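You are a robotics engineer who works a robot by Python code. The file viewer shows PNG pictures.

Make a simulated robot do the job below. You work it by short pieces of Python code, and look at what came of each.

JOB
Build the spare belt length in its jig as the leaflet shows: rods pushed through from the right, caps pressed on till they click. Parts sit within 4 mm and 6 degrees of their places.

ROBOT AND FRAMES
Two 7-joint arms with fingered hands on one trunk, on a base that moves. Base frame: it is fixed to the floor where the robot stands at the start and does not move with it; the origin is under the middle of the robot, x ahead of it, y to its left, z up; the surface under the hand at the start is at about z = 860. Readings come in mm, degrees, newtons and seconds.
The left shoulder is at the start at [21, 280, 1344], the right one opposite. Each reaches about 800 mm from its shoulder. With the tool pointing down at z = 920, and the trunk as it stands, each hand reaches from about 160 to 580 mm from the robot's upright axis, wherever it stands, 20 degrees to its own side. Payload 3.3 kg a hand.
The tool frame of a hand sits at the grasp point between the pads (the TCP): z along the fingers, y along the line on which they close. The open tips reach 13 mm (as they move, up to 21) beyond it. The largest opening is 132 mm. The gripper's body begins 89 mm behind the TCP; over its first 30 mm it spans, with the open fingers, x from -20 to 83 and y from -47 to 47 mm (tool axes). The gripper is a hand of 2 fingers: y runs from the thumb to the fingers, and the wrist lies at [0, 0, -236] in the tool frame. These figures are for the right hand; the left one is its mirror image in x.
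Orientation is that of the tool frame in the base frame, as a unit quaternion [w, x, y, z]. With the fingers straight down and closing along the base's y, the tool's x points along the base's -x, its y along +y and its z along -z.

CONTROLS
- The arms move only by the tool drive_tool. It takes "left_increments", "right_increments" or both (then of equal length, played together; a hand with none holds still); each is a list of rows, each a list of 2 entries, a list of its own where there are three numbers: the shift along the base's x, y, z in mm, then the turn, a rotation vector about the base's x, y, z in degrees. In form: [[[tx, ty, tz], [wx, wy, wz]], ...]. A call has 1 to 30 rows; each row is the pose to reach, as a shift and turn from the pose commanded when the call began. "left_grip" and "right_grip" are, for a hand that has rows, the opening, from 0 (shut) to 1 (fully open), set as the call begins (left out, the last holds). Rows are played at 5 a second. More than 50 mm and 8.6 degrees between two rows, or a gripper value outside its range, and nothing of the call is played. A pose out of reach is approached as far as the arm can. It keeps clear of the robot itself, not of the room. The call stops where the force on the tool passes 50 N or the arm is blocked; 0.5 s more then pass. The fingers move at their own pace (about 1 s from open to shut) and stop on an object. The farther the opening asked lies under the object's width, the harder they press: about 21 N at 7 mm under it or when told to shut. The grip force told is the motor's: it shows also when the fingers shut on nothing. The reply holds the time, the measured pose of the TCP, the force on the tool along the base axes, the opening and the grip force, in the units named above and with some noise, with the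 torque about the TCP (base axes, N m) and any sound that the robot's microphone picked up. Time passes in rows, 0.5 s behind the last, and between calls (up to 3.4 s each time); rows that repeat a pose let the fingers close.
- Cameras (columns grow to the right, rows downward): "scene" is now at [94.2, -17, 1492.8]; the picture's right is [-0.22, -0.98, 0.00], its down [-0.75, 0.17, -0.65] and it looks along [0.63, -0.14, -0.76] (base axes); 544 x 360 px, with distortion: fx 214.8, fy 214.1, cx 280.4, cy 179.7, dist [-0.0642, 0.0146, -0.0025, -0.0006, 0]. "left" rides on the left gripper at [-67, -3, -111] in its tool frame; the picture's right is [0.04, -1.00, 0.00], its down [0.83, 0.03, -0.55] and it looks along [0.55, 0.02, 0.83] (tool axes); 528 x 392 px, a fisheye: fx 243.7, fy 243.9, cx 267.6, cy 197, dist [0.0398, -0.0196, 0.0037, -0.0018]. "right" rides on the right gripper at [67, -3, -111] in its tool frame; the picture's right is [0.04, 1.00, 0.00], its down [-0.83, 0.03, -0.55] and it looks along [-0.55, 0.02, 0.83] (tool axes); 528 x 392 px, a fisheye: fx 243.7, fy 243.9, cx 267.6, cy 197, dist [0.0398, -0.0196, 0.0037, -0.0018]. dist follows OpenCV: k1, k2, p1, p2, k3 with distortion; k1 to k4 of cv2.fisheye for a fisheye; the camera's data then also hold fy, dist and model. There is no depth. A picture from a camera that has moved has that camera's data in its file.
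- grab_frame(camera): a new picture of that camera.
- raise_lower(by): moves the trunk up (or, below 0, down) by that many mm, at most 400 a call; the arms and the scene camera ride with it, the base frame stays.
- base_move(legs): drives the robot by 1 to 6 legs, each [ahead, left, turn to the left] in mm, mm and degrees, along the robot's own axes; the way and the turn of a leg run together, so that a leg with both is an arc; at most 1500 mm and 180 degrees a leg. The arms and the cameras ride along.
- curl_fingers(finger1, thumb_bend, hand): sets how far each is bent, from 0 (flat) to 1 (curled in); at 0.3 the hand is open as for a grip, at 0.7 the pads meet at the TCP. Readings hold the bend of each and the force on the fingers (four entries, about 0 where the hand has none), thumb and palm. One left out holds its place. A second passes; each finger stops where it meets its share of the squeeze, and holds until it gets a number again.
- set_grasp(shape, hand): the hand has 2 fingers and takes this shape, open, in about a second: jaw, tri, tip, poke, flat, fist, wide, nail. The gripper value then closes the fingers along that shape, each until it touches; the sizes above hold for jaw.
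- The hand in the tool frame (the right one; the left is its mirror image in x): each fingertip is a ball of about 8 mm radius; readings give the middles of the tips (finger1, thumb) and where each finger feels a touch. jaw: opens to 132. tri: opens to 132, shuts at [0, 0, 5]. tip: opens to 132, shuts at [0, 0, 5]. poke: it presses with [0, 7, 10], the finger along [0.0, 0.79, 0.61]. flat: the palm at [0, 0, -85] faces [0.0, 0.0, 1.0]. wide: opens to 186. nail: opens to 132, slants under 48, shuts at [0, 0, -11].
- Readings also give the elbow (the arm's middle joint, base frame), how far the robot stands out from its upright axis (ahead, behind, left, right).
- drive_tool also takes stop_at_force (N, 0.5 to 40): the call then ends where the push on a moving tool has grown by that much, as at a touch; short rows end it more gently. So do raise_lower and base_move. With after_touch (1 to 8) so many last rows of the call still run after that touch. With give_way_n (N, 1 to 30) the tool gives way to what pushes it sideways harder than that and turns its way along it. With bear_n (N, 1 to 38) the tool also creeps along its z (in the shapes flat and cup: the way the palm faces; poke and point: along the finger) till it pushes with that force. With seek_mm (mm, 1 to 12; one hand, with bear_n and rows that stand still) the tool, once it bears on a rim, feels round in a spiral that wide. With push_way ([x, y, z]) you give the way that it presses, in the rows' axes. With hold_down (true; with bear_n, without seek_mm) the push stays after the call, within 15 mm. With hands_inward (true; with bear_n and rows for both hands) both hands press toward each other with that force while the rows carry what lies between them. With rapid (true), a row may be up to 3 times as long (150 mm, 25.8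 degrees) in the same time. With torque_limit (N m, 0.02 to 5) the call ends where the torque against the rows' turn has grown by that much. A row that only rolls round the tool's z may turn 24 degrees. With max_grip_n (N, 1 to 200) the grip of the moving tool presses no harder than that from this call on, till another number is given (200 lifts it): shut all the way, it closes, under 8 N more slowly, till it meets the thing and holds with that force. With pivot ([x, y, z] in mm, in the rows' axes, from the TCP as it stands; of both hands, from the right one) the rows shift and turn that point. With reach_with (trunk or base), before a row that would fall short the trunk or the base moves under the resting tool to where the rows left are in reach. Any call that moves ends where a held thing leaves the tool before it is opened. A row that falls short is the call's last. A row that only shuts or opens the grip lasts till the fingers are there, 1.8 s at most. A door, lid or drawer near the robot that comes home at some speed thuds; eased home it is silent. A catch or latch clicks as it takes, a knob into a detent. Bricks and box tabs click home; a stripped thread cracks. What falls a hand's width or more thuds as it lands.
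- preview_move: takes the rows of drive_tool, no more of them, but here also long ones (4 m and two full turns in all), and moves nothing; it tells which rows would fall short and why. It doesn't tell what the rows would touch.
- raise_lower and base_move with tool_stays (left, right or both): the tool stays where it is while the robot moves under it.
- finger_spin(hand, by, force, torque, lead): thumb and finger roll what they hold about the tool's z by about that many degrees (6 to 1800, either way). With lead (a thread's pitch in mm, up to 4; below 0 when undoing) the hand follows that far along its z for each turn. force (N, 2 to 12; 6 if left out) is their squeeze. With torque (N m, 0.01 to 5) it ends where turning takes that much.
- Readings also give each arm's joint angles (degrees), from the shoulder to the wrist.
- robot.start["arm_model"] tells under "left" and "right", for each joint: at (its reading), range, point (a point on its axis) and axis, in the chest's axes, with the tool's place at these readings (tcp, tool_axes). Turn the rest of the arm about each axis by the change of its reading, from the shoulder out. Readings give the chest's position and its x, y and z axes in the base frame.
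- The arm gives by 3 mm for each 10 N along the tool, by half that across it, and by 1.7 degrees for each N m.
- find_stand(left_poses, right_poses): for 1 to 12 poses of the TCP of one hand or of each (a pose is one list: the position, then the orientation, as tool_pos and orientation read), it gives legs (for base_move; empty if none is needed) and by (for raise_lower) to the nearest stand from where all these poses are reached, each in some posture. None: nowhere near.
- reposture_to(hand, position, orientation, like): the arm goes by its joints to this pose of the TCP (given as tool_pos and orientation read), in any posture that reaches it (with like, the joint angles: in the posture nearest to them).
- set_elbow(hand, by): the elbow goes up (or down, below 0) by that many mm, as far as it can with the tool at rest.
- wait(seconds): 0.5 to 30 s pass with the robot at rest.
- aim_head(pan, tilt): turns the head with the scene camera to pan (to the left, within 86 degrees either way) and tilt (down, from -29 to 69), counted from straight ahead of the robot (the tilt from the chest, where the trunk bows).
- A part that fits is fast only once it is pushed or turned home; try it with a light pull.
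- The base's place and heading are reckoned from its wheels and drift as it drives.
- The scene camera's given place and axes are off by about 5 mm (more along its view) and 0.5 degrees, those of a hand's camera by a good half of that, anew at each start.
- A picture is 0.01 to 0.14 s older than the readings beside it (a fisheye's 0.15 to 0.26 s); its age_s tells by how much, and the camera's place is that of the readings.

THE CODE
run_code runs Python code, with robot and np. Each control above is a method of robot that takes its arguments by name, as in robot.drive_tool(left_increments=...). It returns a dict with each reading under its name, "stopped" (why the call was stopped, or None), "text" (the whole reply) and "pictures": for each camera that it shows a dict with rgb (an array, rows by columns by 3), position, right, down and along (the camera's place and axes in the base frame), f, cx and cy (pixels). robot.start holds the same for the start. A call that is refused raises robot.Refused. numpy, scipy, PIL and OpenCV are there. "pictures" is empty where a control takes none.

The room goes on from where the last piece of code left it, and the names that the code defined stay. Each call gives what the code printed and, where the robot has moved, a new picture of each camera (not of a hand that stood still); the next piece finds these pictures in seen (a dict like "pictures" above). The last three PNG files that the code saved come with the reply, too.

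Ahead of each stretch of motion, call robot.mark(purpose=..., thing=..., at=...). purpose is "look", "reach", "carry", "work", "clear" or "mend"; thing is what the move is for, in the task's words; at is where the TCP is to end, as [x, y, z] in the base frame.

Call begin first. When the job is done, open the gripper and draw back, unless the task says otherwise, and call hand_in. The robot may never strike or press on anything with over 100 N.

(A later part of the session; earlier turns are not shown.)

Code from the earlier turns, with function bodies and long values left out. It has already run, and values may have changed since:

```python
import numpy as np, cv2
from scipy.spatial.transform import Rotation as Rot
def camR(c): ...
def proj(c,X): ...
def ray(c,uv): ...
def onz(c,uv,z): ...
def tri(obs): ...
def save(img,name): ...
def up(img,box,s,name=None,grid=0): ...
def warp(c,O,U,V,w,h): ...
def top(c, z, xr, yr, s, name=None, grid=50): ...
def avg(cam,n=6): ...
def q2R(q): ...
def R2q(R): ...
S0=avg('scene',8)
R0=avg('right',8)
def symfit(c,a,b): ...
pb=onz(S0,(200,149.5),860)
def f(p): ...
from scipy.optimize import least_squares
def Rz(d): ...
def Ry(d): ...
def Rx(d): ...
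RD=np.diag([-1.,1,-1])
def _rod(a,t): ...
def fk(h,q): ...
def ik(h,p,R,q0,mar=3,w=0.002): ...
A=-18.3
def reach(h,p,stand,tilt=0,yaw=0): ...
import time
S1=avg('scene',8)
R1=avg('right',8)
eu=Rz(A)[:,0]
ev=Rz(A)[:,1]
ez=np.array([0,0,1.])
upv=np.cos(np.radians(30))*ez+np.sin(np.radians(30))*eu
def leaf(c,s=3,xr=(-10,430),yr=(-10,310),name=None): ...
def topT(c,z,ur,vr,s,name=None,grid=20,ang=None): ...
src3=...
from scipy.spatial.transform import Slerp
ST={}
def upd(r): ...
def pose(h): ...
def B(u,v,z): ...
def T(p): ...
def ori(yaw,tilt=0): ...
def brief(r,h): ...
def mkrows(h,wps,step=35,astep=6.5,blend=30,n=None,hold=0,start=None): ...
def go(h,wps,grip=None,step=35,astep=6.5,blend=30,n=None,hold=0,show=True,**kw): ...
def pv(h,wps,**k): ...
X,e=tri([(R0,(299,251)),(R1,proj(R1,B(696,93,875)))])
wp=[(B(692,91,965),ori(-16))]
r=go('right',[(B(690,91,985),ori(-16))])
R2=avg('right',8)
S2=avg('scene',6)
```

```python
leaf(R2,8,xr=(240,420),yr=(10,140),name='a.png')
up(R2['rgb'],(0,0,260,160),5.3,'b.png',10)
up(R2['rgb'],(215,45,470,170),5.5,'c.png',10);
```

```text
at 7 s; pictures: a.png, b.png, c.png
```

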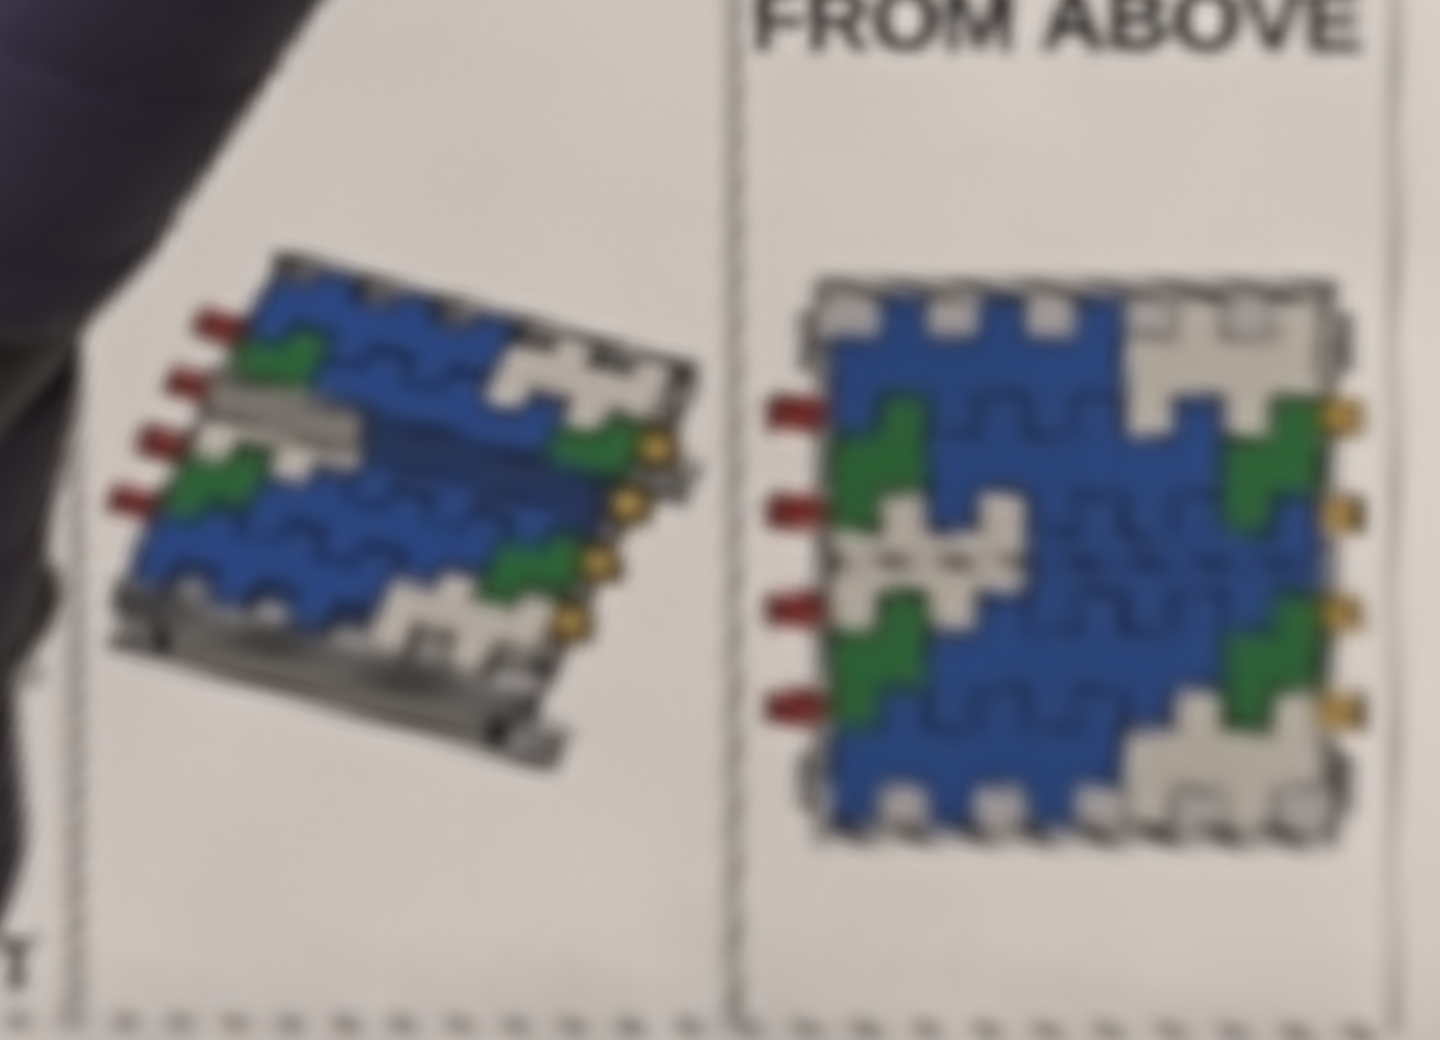

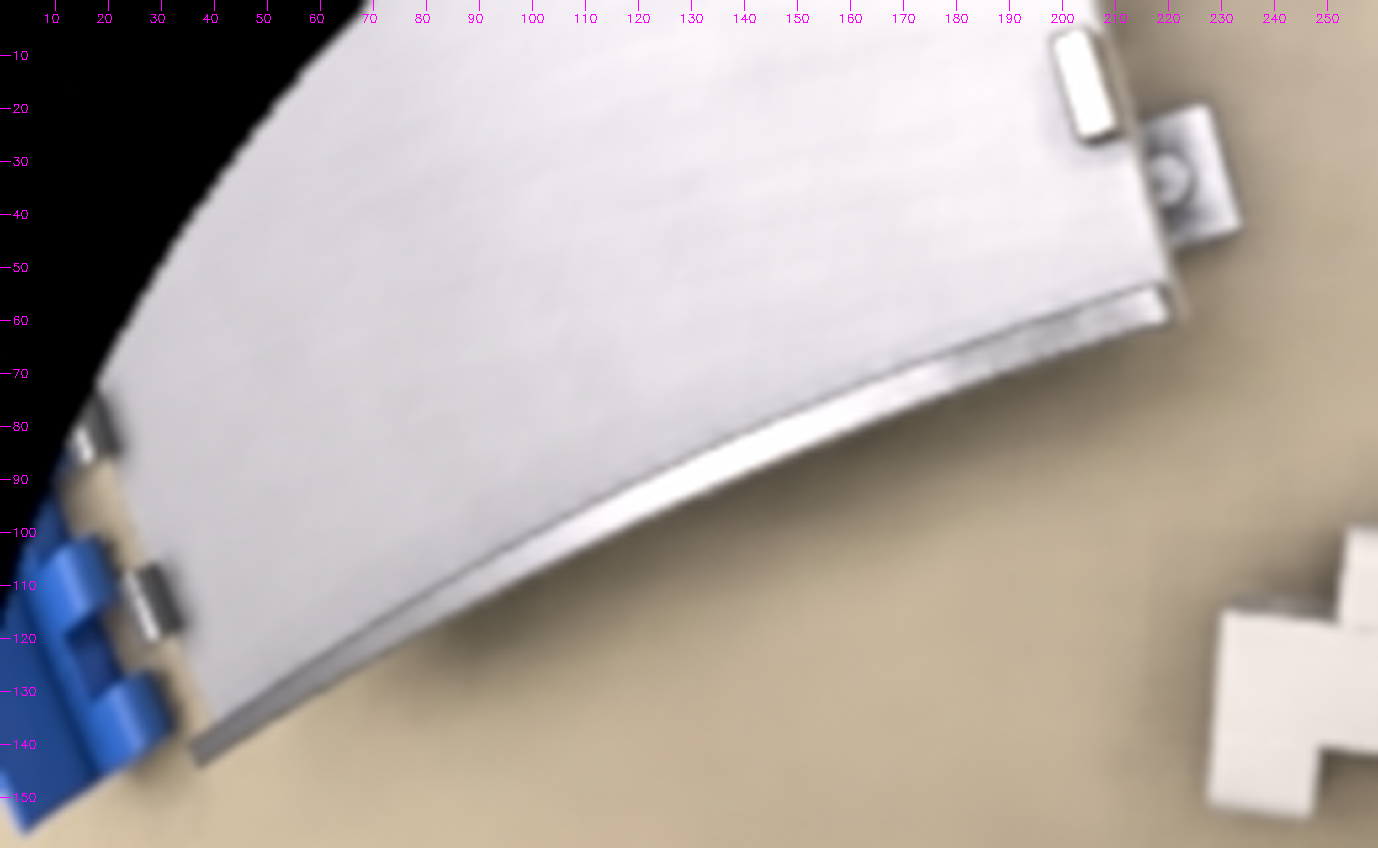

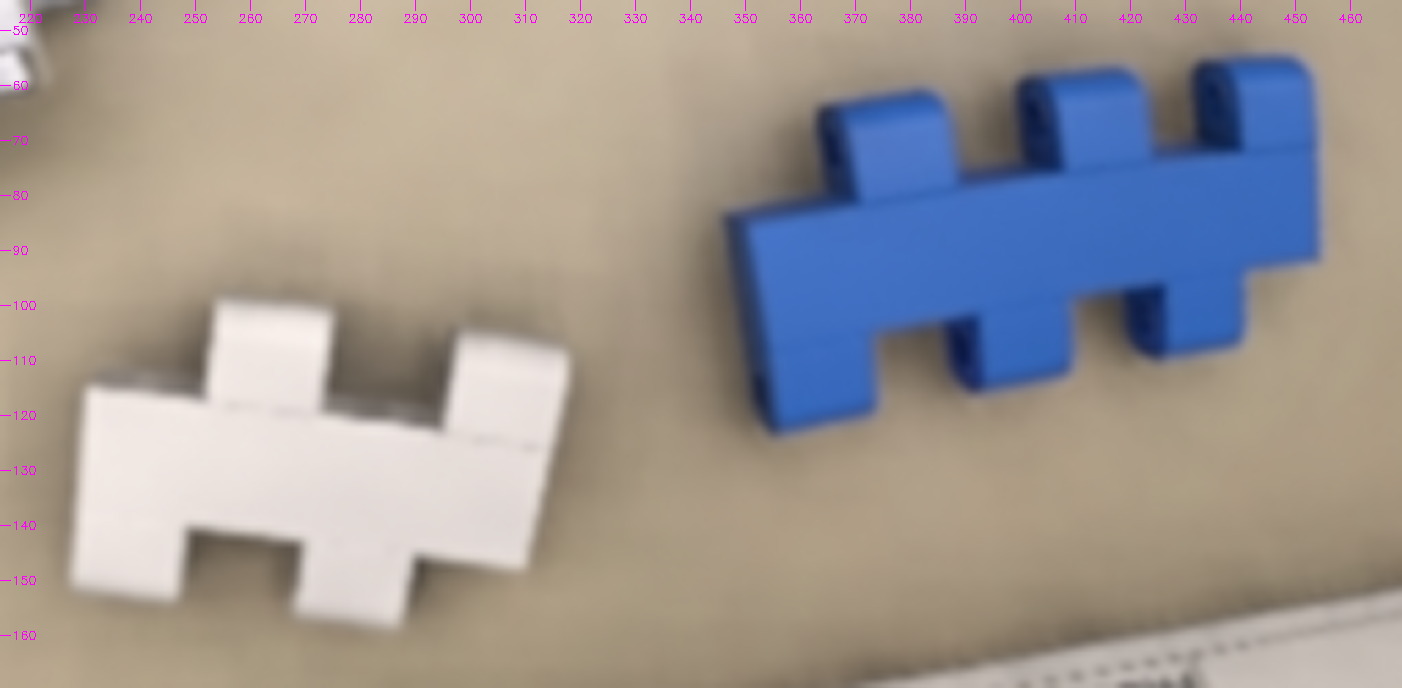

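```python
src4=r'''
from scipy.ndimage import map_coordinates, gaussian_filter
DIM=dict(kw=19.4,b=11.3,t=16.,h=20.,fh=45.,ft=4.)
def _line(a,b,sp):
    a=np.array(a,float);b=np.array(b,float);L=np.linalg.norm(b-a);n=max(1,int(round(L/sp)))
    s=(np.arange(n)+.5)/n
    return a+s[:,None]*(b-a),np.tile((b-a)/L,(n,1))
class Model:
    def __init__(s): s.boxes=[];s.cyls=[];s.P=[];s.Tn=[];s.O=[];s.sil=[]
    def edge(s,a,b,o,n):
        a=np.array(a,float);b=np.array(b,float);L=np.linalg.norm(b-a)
        k=(np.arange(n)+.5)/n
        s.P.append(a+k[:,None]*(b-a));s.Tn.append(np.tile((b-a)/L,(n,1)));s.O.append(np.tile(np.array(o,float),(n,1)))
    def arc(s,c,r,angs,oy):
        a=np.radians(np.array(angs,float)); d=np.stack([np.cos(a),0*a,np.sin(a)],1)
        s.P.append(np.array(c,float)+r*d);s.Tn.append(np.stack([-np.sin(a),0*a,np.cos(a)],1));s.O.append(d+np.array([0,oy,0]))
    def box(s,lo,hi,n=None,skip=()):
        lo=np.array(lo,float);hi=np.array(hi,float);s.boxes.append((lo,hi))
        if n is None: return
        for ax in range(3):
            o1,o2=[k for k in range(3) if k!=ax]
            if n[ax]==0: continue
            for i in (0,1):
                for j in (0,1):
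                    a=lo.copy();a[o1]=(lo,hi)[i][o1];a[o2]=(lo,hi)[j][o2];b=a.copy();b[ax]=hi[ax]
                    o=np.zeros(3);o[o1]=2*i-1;o[o2]=2*j-1
                    if 'bottom' in skip and o[2]<0: continue
                    s.edge(a,b,o,n[ax])
    def done(s):
        s.P=np.concatenate(s.P);s.Tn=np.concatenate(s.Tn);s.O=np.concatenate(s.O);return s
    def samples(s,cam):
        P=[s.P];Tn=[s.Tn];O=[s.O]
        for (cx,cz,r,y0,y1,n,side) in s.sil:
            d=np.array([cam[0]-cx,cam[2]-cz]);D=np.linalg.norm(d);a0=np.arctan2(d[1],d[0]);da=np.arccos(min(r/D,1))
            for sg in (-1,1):
                a=a0+sg*da;dv=np.array([np.cos(a),0,np.sin(a)])
                ys=y0+(np.arange(n)+.5)/n*(y1-y0)
                p=np.array([cx,0,cz])+r*dv+ys[:,None]*np.array([0,1.,0])
                if side*dv[0]<0: p=np.tile([cx,(y0+y1)/2,cz],(n,1))
                P.append(p);Tn.append(np.tile([0,1.,0],(n,1)));O.append(np.tile(dv,(n,1)))
        return np.concatenate(P),np.concatenate(Tn),np.concatenate(O)
    def hit(s,P,cam):
        D=cam-P;H=np.zeros(len(P),bool);Ds=np.where(np.abs(D)<1e-9,1e-9,D)
        for lo,hi in s.boxes:
            t0=(lo-P)/Ds;t1=(hi-P)/Ds
            tn=np.minimum(t0,t1).max(1);tf=np.maximum(t0,t1).min(1)
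            H|=(tf>np.maximum(tn,0))&(tn<1)
        for cx,cz,r,y0,y1 in s.cyls:
            ox=P[:,0]-cx;oz=P[:,2]-cz;a=D[:,0]**2+D[:,2]**2;b=ox*D[:,0]+oz*D[:,2];c=ox*ox+oz*oz-r*r
            q=b*b-a*c;ok=q>0;sq=np.sqrt(np.maximum(q,0));ta=(-b-sq)/a;tb=(-b+sq)/a
            u0=(y0-P[:,1])/Ds[:,1];u1=(y1-P[:,1])/Ds[:,1]
            tn=np.maximum(ta,np.minimum(u0,u1));tf=np.minimum(tb,np.maximum(u0,u1))
            H|=ok&(tf>np.maximum(tn,0))&(tn<1)
        return H
def module(n,flight=False,**kw):
    d=dict(DIM);d.update(kw);k2=d['kw']/2;b=d['b'];t=d['t'];h=d['h'];r=t/2;L2=(n-1)*10+k2
    m=Model();m.box([-b,-L2,0],[b,L2,t])
    for sy in (-1,1):
        for z,oz in ((0,-1),(t,1)): m.edge([-b,sy*L2,z],[b,sy*L2,z],[0,sy,oz],10)
        sx=sy # corner at the end without knuckle
        m.edge([sx*b,sy*L2,2],[sx*b,sy*L2,t-2],[sx,sy,0],4)
    for k in range(1,n+1):
        y=(n+1-2*k)*10;sx=-1 if k%2 else 1
        m.box([min(sx*b,sx*h),y-k2,0],[max(sx*b,sx*h),y+k2,t]);m.cyls.append((sx*h,r,r,y-k2,y+k2))
        m.sil.append((sx*h,r,r,y-k2+2,y+k2-2,7,sx))
        for sy in (-1,1):
            for z,oz in ((0,-1),(t,1)): m.edge([sx*(b+1),y+sy*k2,z],[sx*h,y+sy*k2,z],[0,sy,oz],4)
            an=np.arange(-75,76,15.);m.arc([sx*h,y+sy*k2,r],r,an if sx>0 else 180-an,sy)
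        for z,oz in ((0,-1),(t,1)): m.edge([-sx*b,y-8,z],[-sx*b,y+8,z],[-sx,0,oz],7)
    if flight: m.box([-d['ft']/2,-L2,t],[d['ft']/2,L2,t+d['fh']],n=(0,4*n,10),skip=('bottom',))
    return m.done()
def pR(p): return Rot.from_euler('ZYX',p[3:6],degrees=True).as_matrix()
def tcam(c,shift=None):
    # camera in the table frame
    d=dict(c)
    for k in ('position','right','down','along'): d[k]=T(c[k])
    return d
def vis(c,m,pos,R,others=()):
    cam=np.asarray(c['position']);cl=(cam-pos)@R
    P,Tn,O=m.samples(cl);Q=P+0.06*O
    v=~m.hit(Q,cl);Qw=Q@R.T+pos
    for (m2,p2,R2_) in others: v&=~m2.hit((Qw-p2)@R2_,(cam-p2)@R2_)
    Pw=P@R.T+pos;uv=proj(c,Pw);tv=proj(c,Pw+0.3*Tn@R.T)-uv
    ln=np.linalg.norm(tv,axis=1);tv/=ln[:,None]+1e-9;nv=np.stack([-tv[:,1],tv[:,0]],1)
    H,W=c['rgb'].shape[:2]
    v&=(uv[:,0]>4)&(uv[:,0]<W-5)&(uv[:,1]>4)&(uv[:,1]<H-5)
    if c['model']=='fisheye': v&=np.hypot(uv[:,0]-c['cx'],uv[:,1]-c['cy'])<270
    return v,uv,nv,ln/0.3
def fmask(c):
    if 'fm' not in c:
        im=np.asarray(c['rgb'],np.float32)
        if c['model']!='fisheye': c['fm']=np.zeros(im.shape[:2],bool);return c['fm']
        mx=im.max(2);m=((mx<105)&(im[...,2]-im[...,0]<34)&(im[...,1]-im[...,2]<6)&(im[...,0]-im[...,2]<9)).astype(np.uint8)
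        m=cv2.morphologyEx(m,cv2.MORPH_OPEN,np.ones((7,7),np.uint8));nl,lab=cv2.connectedComponents(m)
        keep=np.isin(lab,[l for l in np.unique(lab[-8,:]) if l>0])
        c['fm']=cv2.dilate(keep.astype(np.uint8),cv2.getStructuringElement(cv2.MORPH_ELLIPSE,(9,9)))>0
    return c['fm']
def measure(c,m,pos,R,others=(),rng=3.,gmin=5.,sep=2.5,sel=None):
    v,uv,nv,ln=vis(c,m,pos,R,others)
    fm=fmask(c);idx=np.where(v)[0];allv=idx.copy()
    idx=idx[~fm[np.round(uv[idx,1]).astype(int),np.round(uv[idx,0]).astype(int)]]
    if sel is not None:
        P,_,_=m.samples((np.asarray(c['position'])-pos)@R);idx=idx[sel(P[idx])]
    if len(idx)==0: return idx,np.zeros((0,2)),np.zeros((0,2)),np.zeros(0)
    ou=[uv[allv]];on=[nv[allv]]
    for j,(m2,p2,R2_) in enumerate(others):
        v2,uv2,nv2,_=vis(c,m2,p2,R2_,[(m,pos,R)]);ou.append(uv2[v2]);on.append(nv2[v2])
    ou=np.concatenate(ou);on=np.concatenate(on)
    d=ou[None]-uv[idx][:,None];dn=np.abs((d*nv[idx][:,None]).sum(2));dt=np.sqrt(np.maximum((d*d).sum(2)-dn**2,0))
    par=np.abs(nv[idx]@on.T)>0.85
    idx=idx[~((dn>0.7)&(dn<sep)&(dt<2.2)&par).any(1)]
    if len(idx)==0: return idx,np.zeros((0,2)),np.zeros((0,2)),np.zeros(0)
    s=np.arange(-rng-.75,rng+.76,.25);im=np.asarray(c['rgb'],np.float32)
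    if 'sp' not in c:
        from scipy.ndimage import spline_filter
        c['sp']=[spline_filter(gaussian_filter(im[...,k],.5),3) for k in range(3)]
    tv=np.stack([nv[idx,1],-nv[idx,0]],1);pr=0
    for o in (-.7,0,.7):
        X=uv[idx][:,None]+s[None,:,None]*nv[idx][:,None]+o*tv[:,None]
        pr=pr+np.stack([map_coordinates(c['sp'][k],[X[...,1],X[...,0]],order=3,prefilter=False,mode='nearest') for k in range(3)],-1)/3
    g=np.linalg.norm(pr[:,4:]-pr[:,:-4],axis=2);sc=s[2:-2]
    pk=(g[:,1:-1]>=g[:,:-2])&(g[:,1:-1]>g[:,2:]);sco=np.where(pk,g[:,1:-1]*np.exp(-.5*(sc[1:-1]/rng)**2),-1)
    j=sco.argmax(1)+1;a=np.arange(len(idx));ok=(sco.max(1)>0)&(g[a,j]>gmin)
    den=g[a,j-1]-2*g[a,j]+g[a,j+1];off=sc[j]+.25*.5*(g[a,j-1]-g[a,j+1])/np.where(np.abs(den)<1e-9,-1,den)
    w=np.clip(g[a,j]/25,0.2,1)
    return idx[ok],(uv[idx]+off[:,None]*nv[idx])[ok],nv[idx][ok],w[ok]
def resid(c,m,pos,R,ms):
    idx,q,nv,w=ms
    if len(idx)==0: return np.zeros(0)
    P,_,_=m.samples((np.asarray(c['position'])-pos)@R)
    return ((proj(c,P[idx]@R.T+pos)-q)*nv).sum(1)*w
def fit(c,m,p,free=(0,1,3),others=(),rngs=(6,4,2.5,1.8,1.5),prior=None,show=True,gmin=5.,sel=None):
    p=np.array(p,float);free=list(free);p00=p.copy();cs=c if isinstance(c,list) else [c]
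    for rg in rngs:
        mss=[measure(cc,m,p[:3],pR(p),others,rg,gmin,sel=sel) for cc in cs]
        def f(x):
            q=p.copy();q[free]=x
            r=np.concatenate([resid(cc,m,q[:3],pR(q),ms) for cc,ms in zip(cs,mss)])
            fs=max(.25,rg/6);r=np.sign(r)*fs*np.sqrt(np.log1p((r/fs)**2))
            return r if prior is None else np.r_[r,(q-p00)*np.array(prior)]
        s=least_squares(f,p[free],diff_step=None,max_nfev=25);p[free]=s.x
    r=np.concatenate([resid(cc,m,p[:3],pR(p),ms)/np.maximum(ms[3],1e-6) for cc,ms in zip(cs,mss)])
    if show: print('fit',p.round(2),'n',len(r),'med|r|',np.median(np.abs(r)).round(2),'in',(np.abs(r)<.5).mean().round(2))
    return p
def overlay(c,objs,name=None,s=5,box=None,pad=18):
    U=[]
    for i,(m,p) in enumerate(objs):
        oth=[(m2,np.array(p2[:3]),pR(p2)) for j,(m2,p2) in enumerate(objs) if j!=i]
        v,uv,_,_=vis(c,m,np.array(p[:3]),pR(p),oth);U.append(uv[v])
    al=np.concatenate(U);H,W=c['rgb'].shape[:2]
    if box is None: box=(int(max(al[:,0].min()-pad,0)),int(max(al[:,1].min()-pad,0)),int(min(al[:,0].max()+pad,W)),int(min(al[:,1].max()+pad,H)))
    s=min(s,1400/(box[2]-box[0]),1000/(box[3]-box[1]))
    im=up(c['rgb'],box,s);cols=[(255,0,0),(255,255,0),(255,0,255),(0,255,255)]
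    for i,uv in enumerate(U):
        for q in uv: cv2.circle(im,(int(round(((q[0]-box[0]+.5)*s-.5)*16)),int(round(((q[1]-box[1]+.5)*s-.5)*16))),22,cols[i%4],-1,cv2.LINE_AA,4)
    if name: save(im,name)
    return im
'''
open('lib4.py','w').write(src4); exec(src4)
np.set_printoptions(suppress=True,linewidth=160)
c2=tcam(R2); c1=tcam(R1); c0=tcam(R0)
M6=module(6);M4=module(4);M2=module(2)
t0=time.time()
pC=fit(c2,M6,[676,234,860,2,0,0]); pW=fit(c2,M4,[696,92,860,-21,0,0])
print(time.time()-t0)
pC=fit(c2,M6,pC,free=(0,1,2,3)); pW=fit(c2,M4,pW,free=(0,1,2,3))
overlay(c2,[(M6,pC),(M4,pW)],'a.png')
for c in (c1,c0):
    a=fit(c,M6,pC,free=(0,1,3)); b=fit(c,M4,pW,free=(0,1,3))
```

```text
fit [676.95 233.73 860.     2.32   0.     0.  ] n 296 med|r| 0.36 in 0.62
fit [697.38  91.3  860.   -21.73   0.     0.  ] n 165 med|r| 0.38 in 0.62
1.4648096561431885
fit [676.45 232.16 863.14   2.39   0.     0.  ] n 295 med|r| 0.18 in 0.91
fit [696.31  91.77 863.74 -21.45   0.     0.  ] n 165 med|r| 0.17 in 0.79
fit [676.27 231.47 863.14   2.8    0.     0.  ] n 242 med|r| 0.27 in 0.88
fit [696.02  92.05 863.74 -21.36   0.     0.  ] n 195 med|r| 0.17 in 0.84
fit [674.87 228.87 863.14   2.67   0.     0.  ] n 270 med|r| 0.28 in 0.81
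fit [695.05  89.67 863.74 -20.96   0.     0.  ] n 198 med|r| 0.16 in 0.81
at 7 s; pictures: a.png
```

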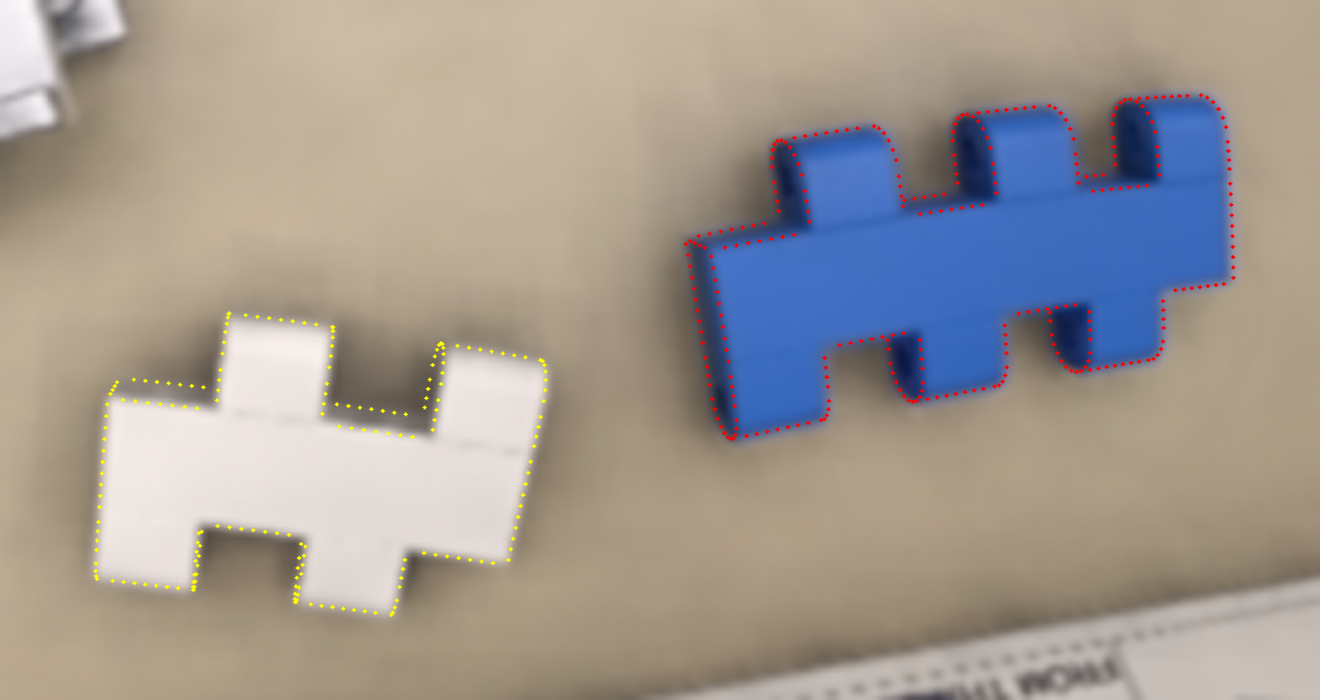

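```python
def fitdims(items,keys,x0):
    # items: (cam,n,pose)
    ps=[np.array(i[2],float) for i in items]; x=np.array(x0,float)
    for it in range(3):
        ms=[measure(c,module(n,**dict(zip(keys,x))),p[:3],pR(p),(),1.5) for (c,n,_),p in zip(items,ps)]
        def f(z):
            out=[]
            for i,(c,n,_) in enumerate(items):
                q=ps[i].copy(); q[:4]=z[len(keys)+4*i:len(keys)+4*i+4]
                out.append(resid(c,module(n,**dict(zip(keys,z[:len(keys)]))),q[:3],pR(q),ms[i]))
            return np.concatenate(out)
        s=least_squares(f,np.r_[x,np.concatenate([p[:4] for p in ps])],loss='cauchy',f_scale=.25)
        x=s.x[:len(keys)]
        for i in range(len(items)): ps[i][:4]=s.x[len(keys)+4*i:len(keys)+4*i+4]
    print(dict(zip(keys,x.round(2))),[p.round(2) for p in ps],np.median(np.abs(s.fun)))
fitdims([(c2,6,pC)],['kw','b','t','h'],[19.4,11.3,16,20])
fitdims([(c2,4,pW)],['kw','b','t','h'],[19.4,11.3,16,20])
ims=[topT(c,903,(380,640),(-165,95),3.5,None,20) for c in (R0,R1)]
save(np.hstack(ims),'a.png')
ims=[topT(c,903,(380,640),(-165,95),3.5,None,20) for c in (R2,S2)]
save(np.hstack(ims),'b.png')
```

```text
{'kw': np.float64(19.04), 'b': np.float64(11.45), 't': np.float64(15.12), 'h': np.float64(20.54)} [array([676.41, 231.94, 864.02,   2.43,   0.  ,   0.  ])] 0.1341523094225882
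{'kw': np.float64(19.23), 'b': np.float64(11.61), 't': np.float64(12.64), 'h': np.float64(21.2)} [array([695.97,  91.89, 867.56, -21.34,   0.  ,   0.  ])] 0.11921182333960141
at 7 s; pictures: a.png, b.png
```

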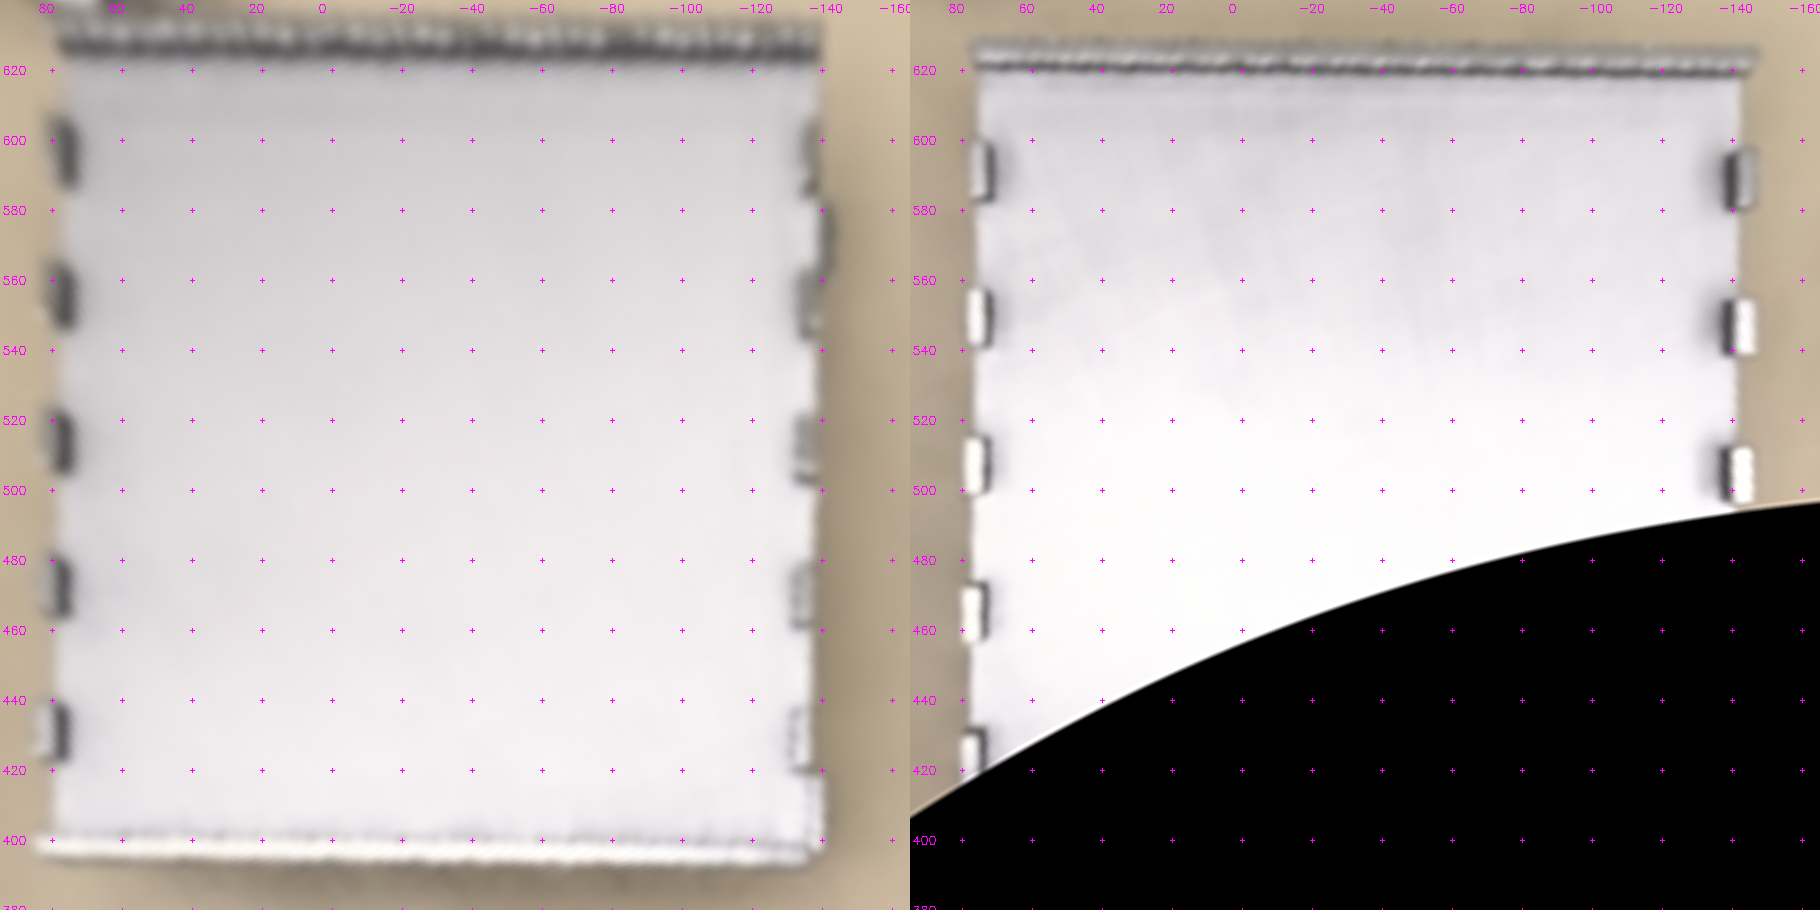

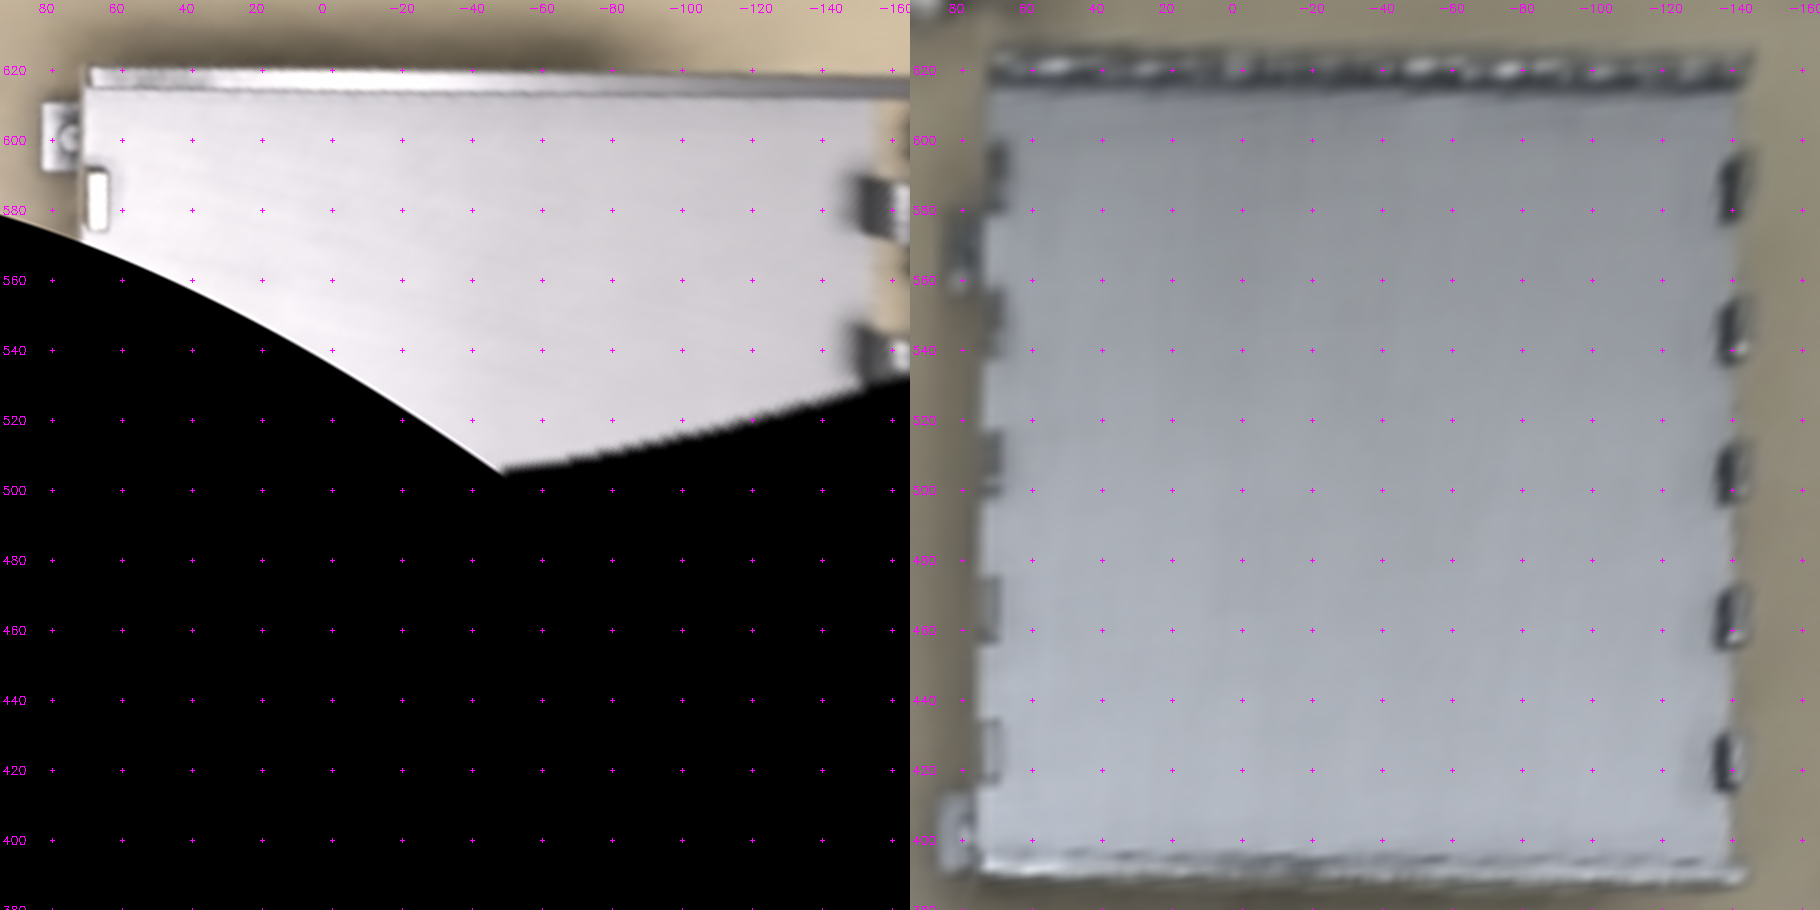

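```python
src5=r'''
JD=dict(W=106.,D=114.,tw=5.,tp=5.,hw=8.,hp=8.,pl=16.,pt=6.)
def jig(**kw):
    d=dict(JD);d.update(kw);W,D,tw,tp,hw,hp,pl,pt=[d[k] for k in ('W','D','tw','tp','hw','hp','pl','pt')]
    m=Model();m.box([-D,-W,-pt],[D,W,0])
    for sy in (-1,1):
        for k in range(-2,3):
            lo=[40*k-pl/2,min(sy*W,sy*(W-tp)),0];hi=[40*k+pl/2,max(sy*W,sy*(W-tp)),hp];m.box(lo,hi)
            m.edge([lo[0]+1,sy*W,hp],[hi[0]-1,sy*W,hp],[0,sy,1],7)
            m.edge([lo[0]+1,sy*(W-tp),hp],[hi[0]-1,sy*(W-tp),hp],[0,-sy,1],7)
            m.edge([lo[0]+1,sy*(W-tp),0],[hi[0]-1,sy*(W-tp),0],[0,-sy,1],7)
            for sx,x in ((-1,lo[0]),(1,hi[0])):
                m.edge([x,lo[1]+1,hp],[x,hi[1]-1,hp],[sx,0,1],3)
                m.edge([x,sy*(W-tp),1.5],[x,sy*(W-tp),hp-1.5],[sx,-sy,0],3)
        for k in (-1.5,-.5,.5,1.5):
            m.edge([40*k-9,sy*W,0],[40*k+9,sy*W,0],[0,sy,1],8)
    for sx in (-1,1):
        m.box([min(sx*D,sx*(D-tw)),-W,0],[max(sx*D,sx*(D-tw)),W,hw])
        m.edge([sx*D,-W,hw],[sx*D,W,hw],[sx,0,1],60)
        m.edge([sx*(D-tw),-W,hw],[sx*(D-tw),W,hw],[-sx,0,1],60)
        m.edge([sx*(D-tw),-W,0],[sx*(D-tw),W,0],[-sx,0,1],60)
    return m.done()
'''
open('lib5.py','w').write(src5); exec(src5)
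DIM.update(kw=19.1,b=11.45); M6=module(6);M4=module(4);M2=module(2)
MJ=jig()
pJ=fit([c1],MJ,[505,-32,909,-.7,0,0],free=(0,1,2,3),rngs=(4,3,2,1.5))
pJ2=fit([c2],MJ,pJ,free=(0,1,2,3),rngs=(4,3,2,1.5))
pJ0=fit([c0],MJ,pJ,free=(0,1,2,3),rngs=(4,3,2,1.5))
overlay(c1,[(MJ,pJ)],'a.png');overlay(c2,[(MJ,pJ2)],'b.png');overlay(c0,[(MJ,pJ0)],'c.png');
```

```text
fit [505.14 -30.92 911.03  -0.79   0.     0.  ] n 279 med|r| 0.26 in 0.79
fit [506.1  -31.26 915.12  -0.59   0.     0.  ] n 186 med|r| 0.3 in 0.62
fit [505.35 -30.78 913.16  -0.69   0.     0.  ] n 464 med|r| 0.22 in 0.72
at 7 s; pictures: a.png, b.png, c.png
```

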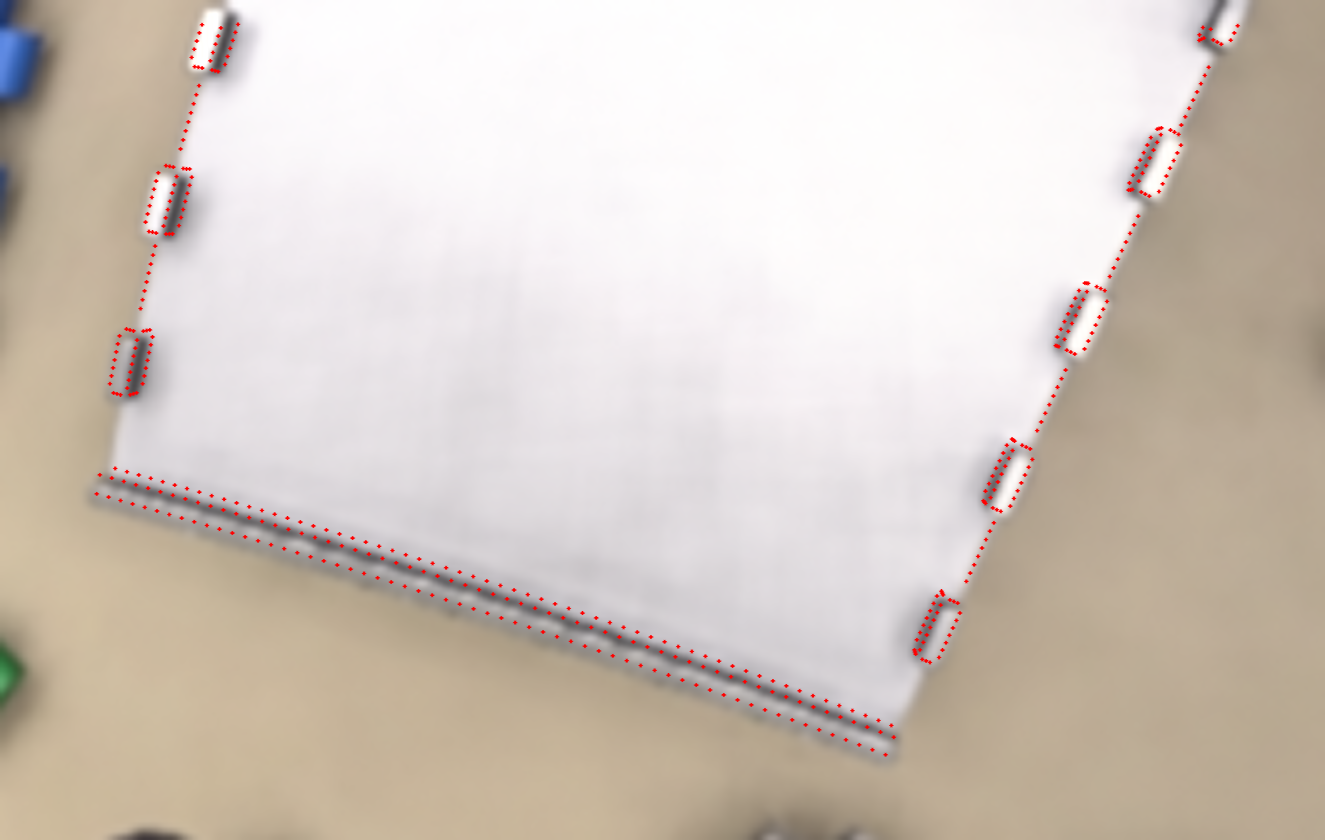

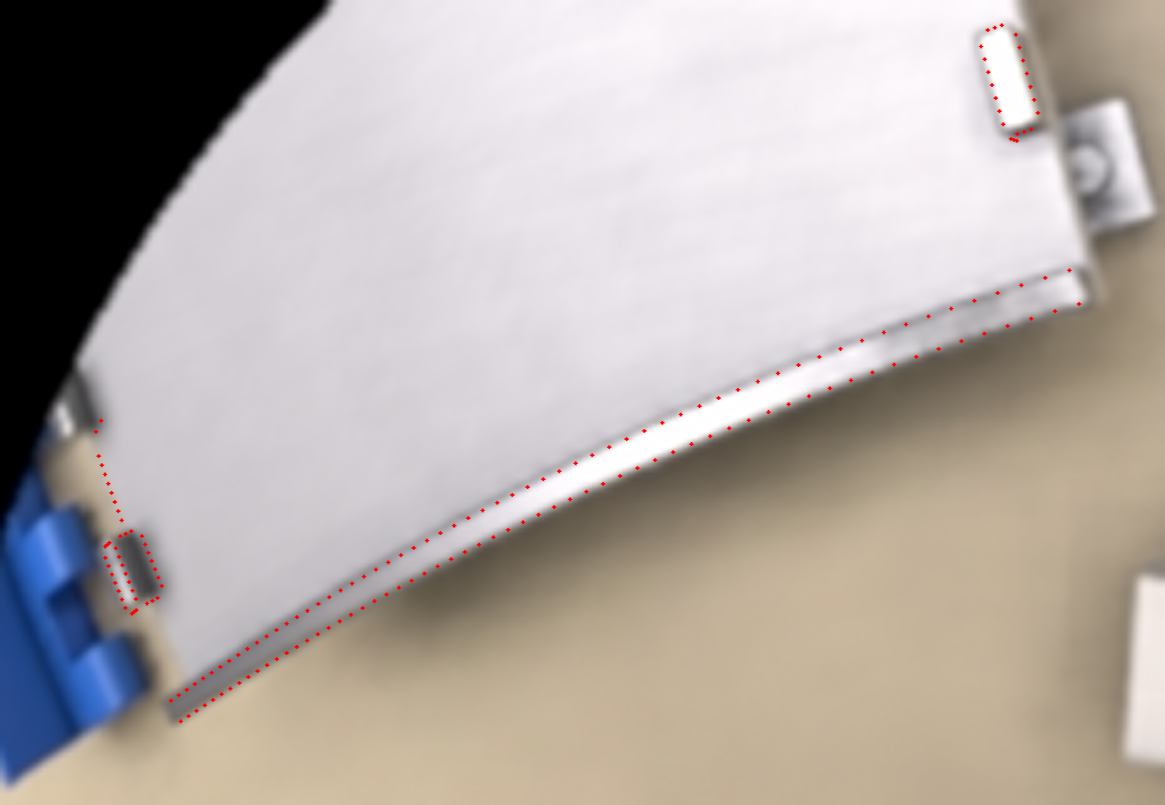

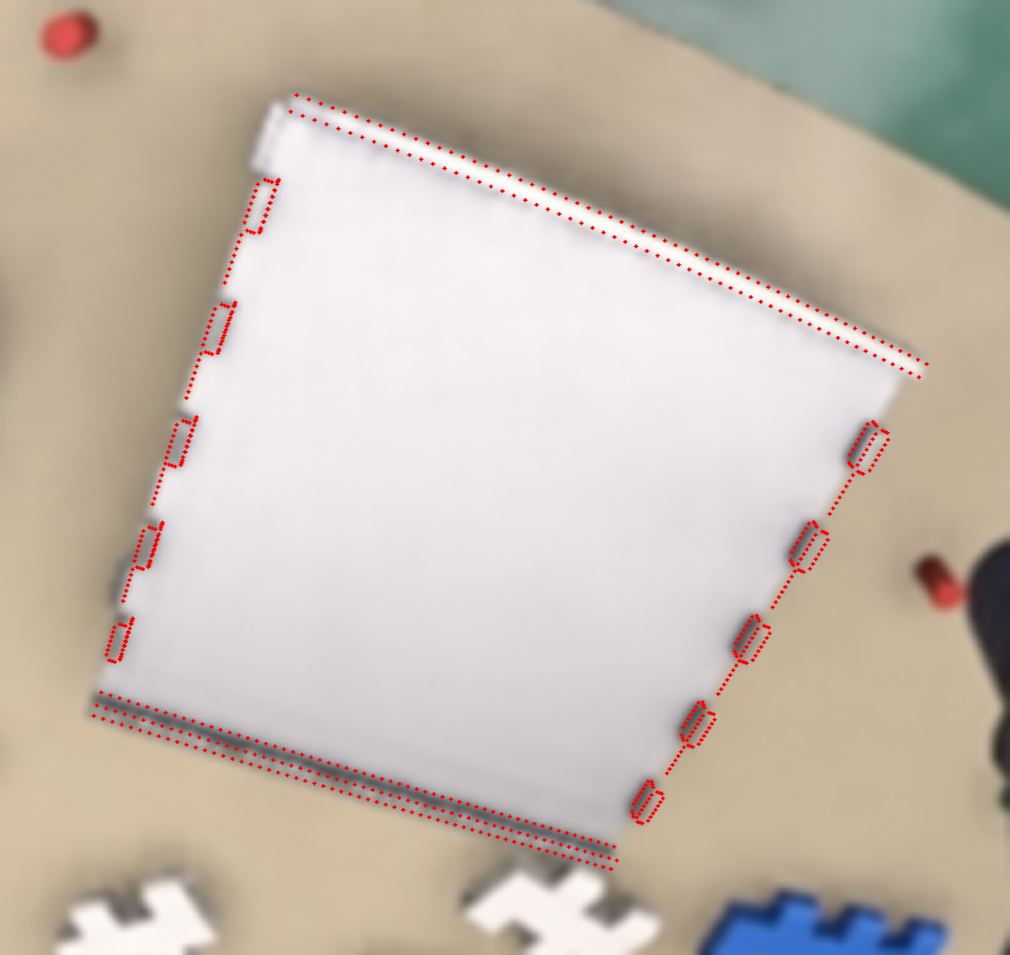

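```python
p_,R_=pose('right')
def toolcam(c,p,R):
    d=dict(c); d['position']=(np.asarray(c['position'])-p)@R
    for k in ('right','down','along'): d[k]=np.asarray(c[k])@R
    return d
ct=toolcam(R2,p_,R_); print(ct['position'],camR(ct))
ims=[]
for tip,box in ((ST['right_fingertips'][1],(90,150,180,270)),(ST['right_fingertips'][0],(365,160,455,280))):
    g=255*(np.clip(R2['rgb']/255,0,1)**.55)
    im=up(g,box,8,None,10)
    d=np.array(tip)-ct['position']; D=np.linalg.norm(d); d/=D
    a=np.cross(d,[0,0,1]);a/=np.linalg.norm(a);b=np.cross(d,a)
    for t in np.linspace(0,2*np.pi,40):
        q=proj(ct,np.array(tip)+8*(np.cos(t)*a+np.sin(t)*b))
        cv2.circle(im,(int((q[0]-box[0]+.5)*8),int((q[1]-box[1]+.5)*8)),2,(255,0,0),-1)
    ims.append(im)
save(np.hstack(ims),'a.png')
g=255*(np.clip(S0['rgb']/255,0,1)**.6)
up(g,(300,110,410,200),11,'b.png');
```

```text
[  66.00733856   -2.78430046 -111.13369843] [[ 0.03912212  0.99918825  0.00126727]
 [-0.83208109  0.03324923 -0.55367557]
 [-0.55334538  0.02058371  0.83278757]]
at 7 s; pictures: a.png, b.png
```

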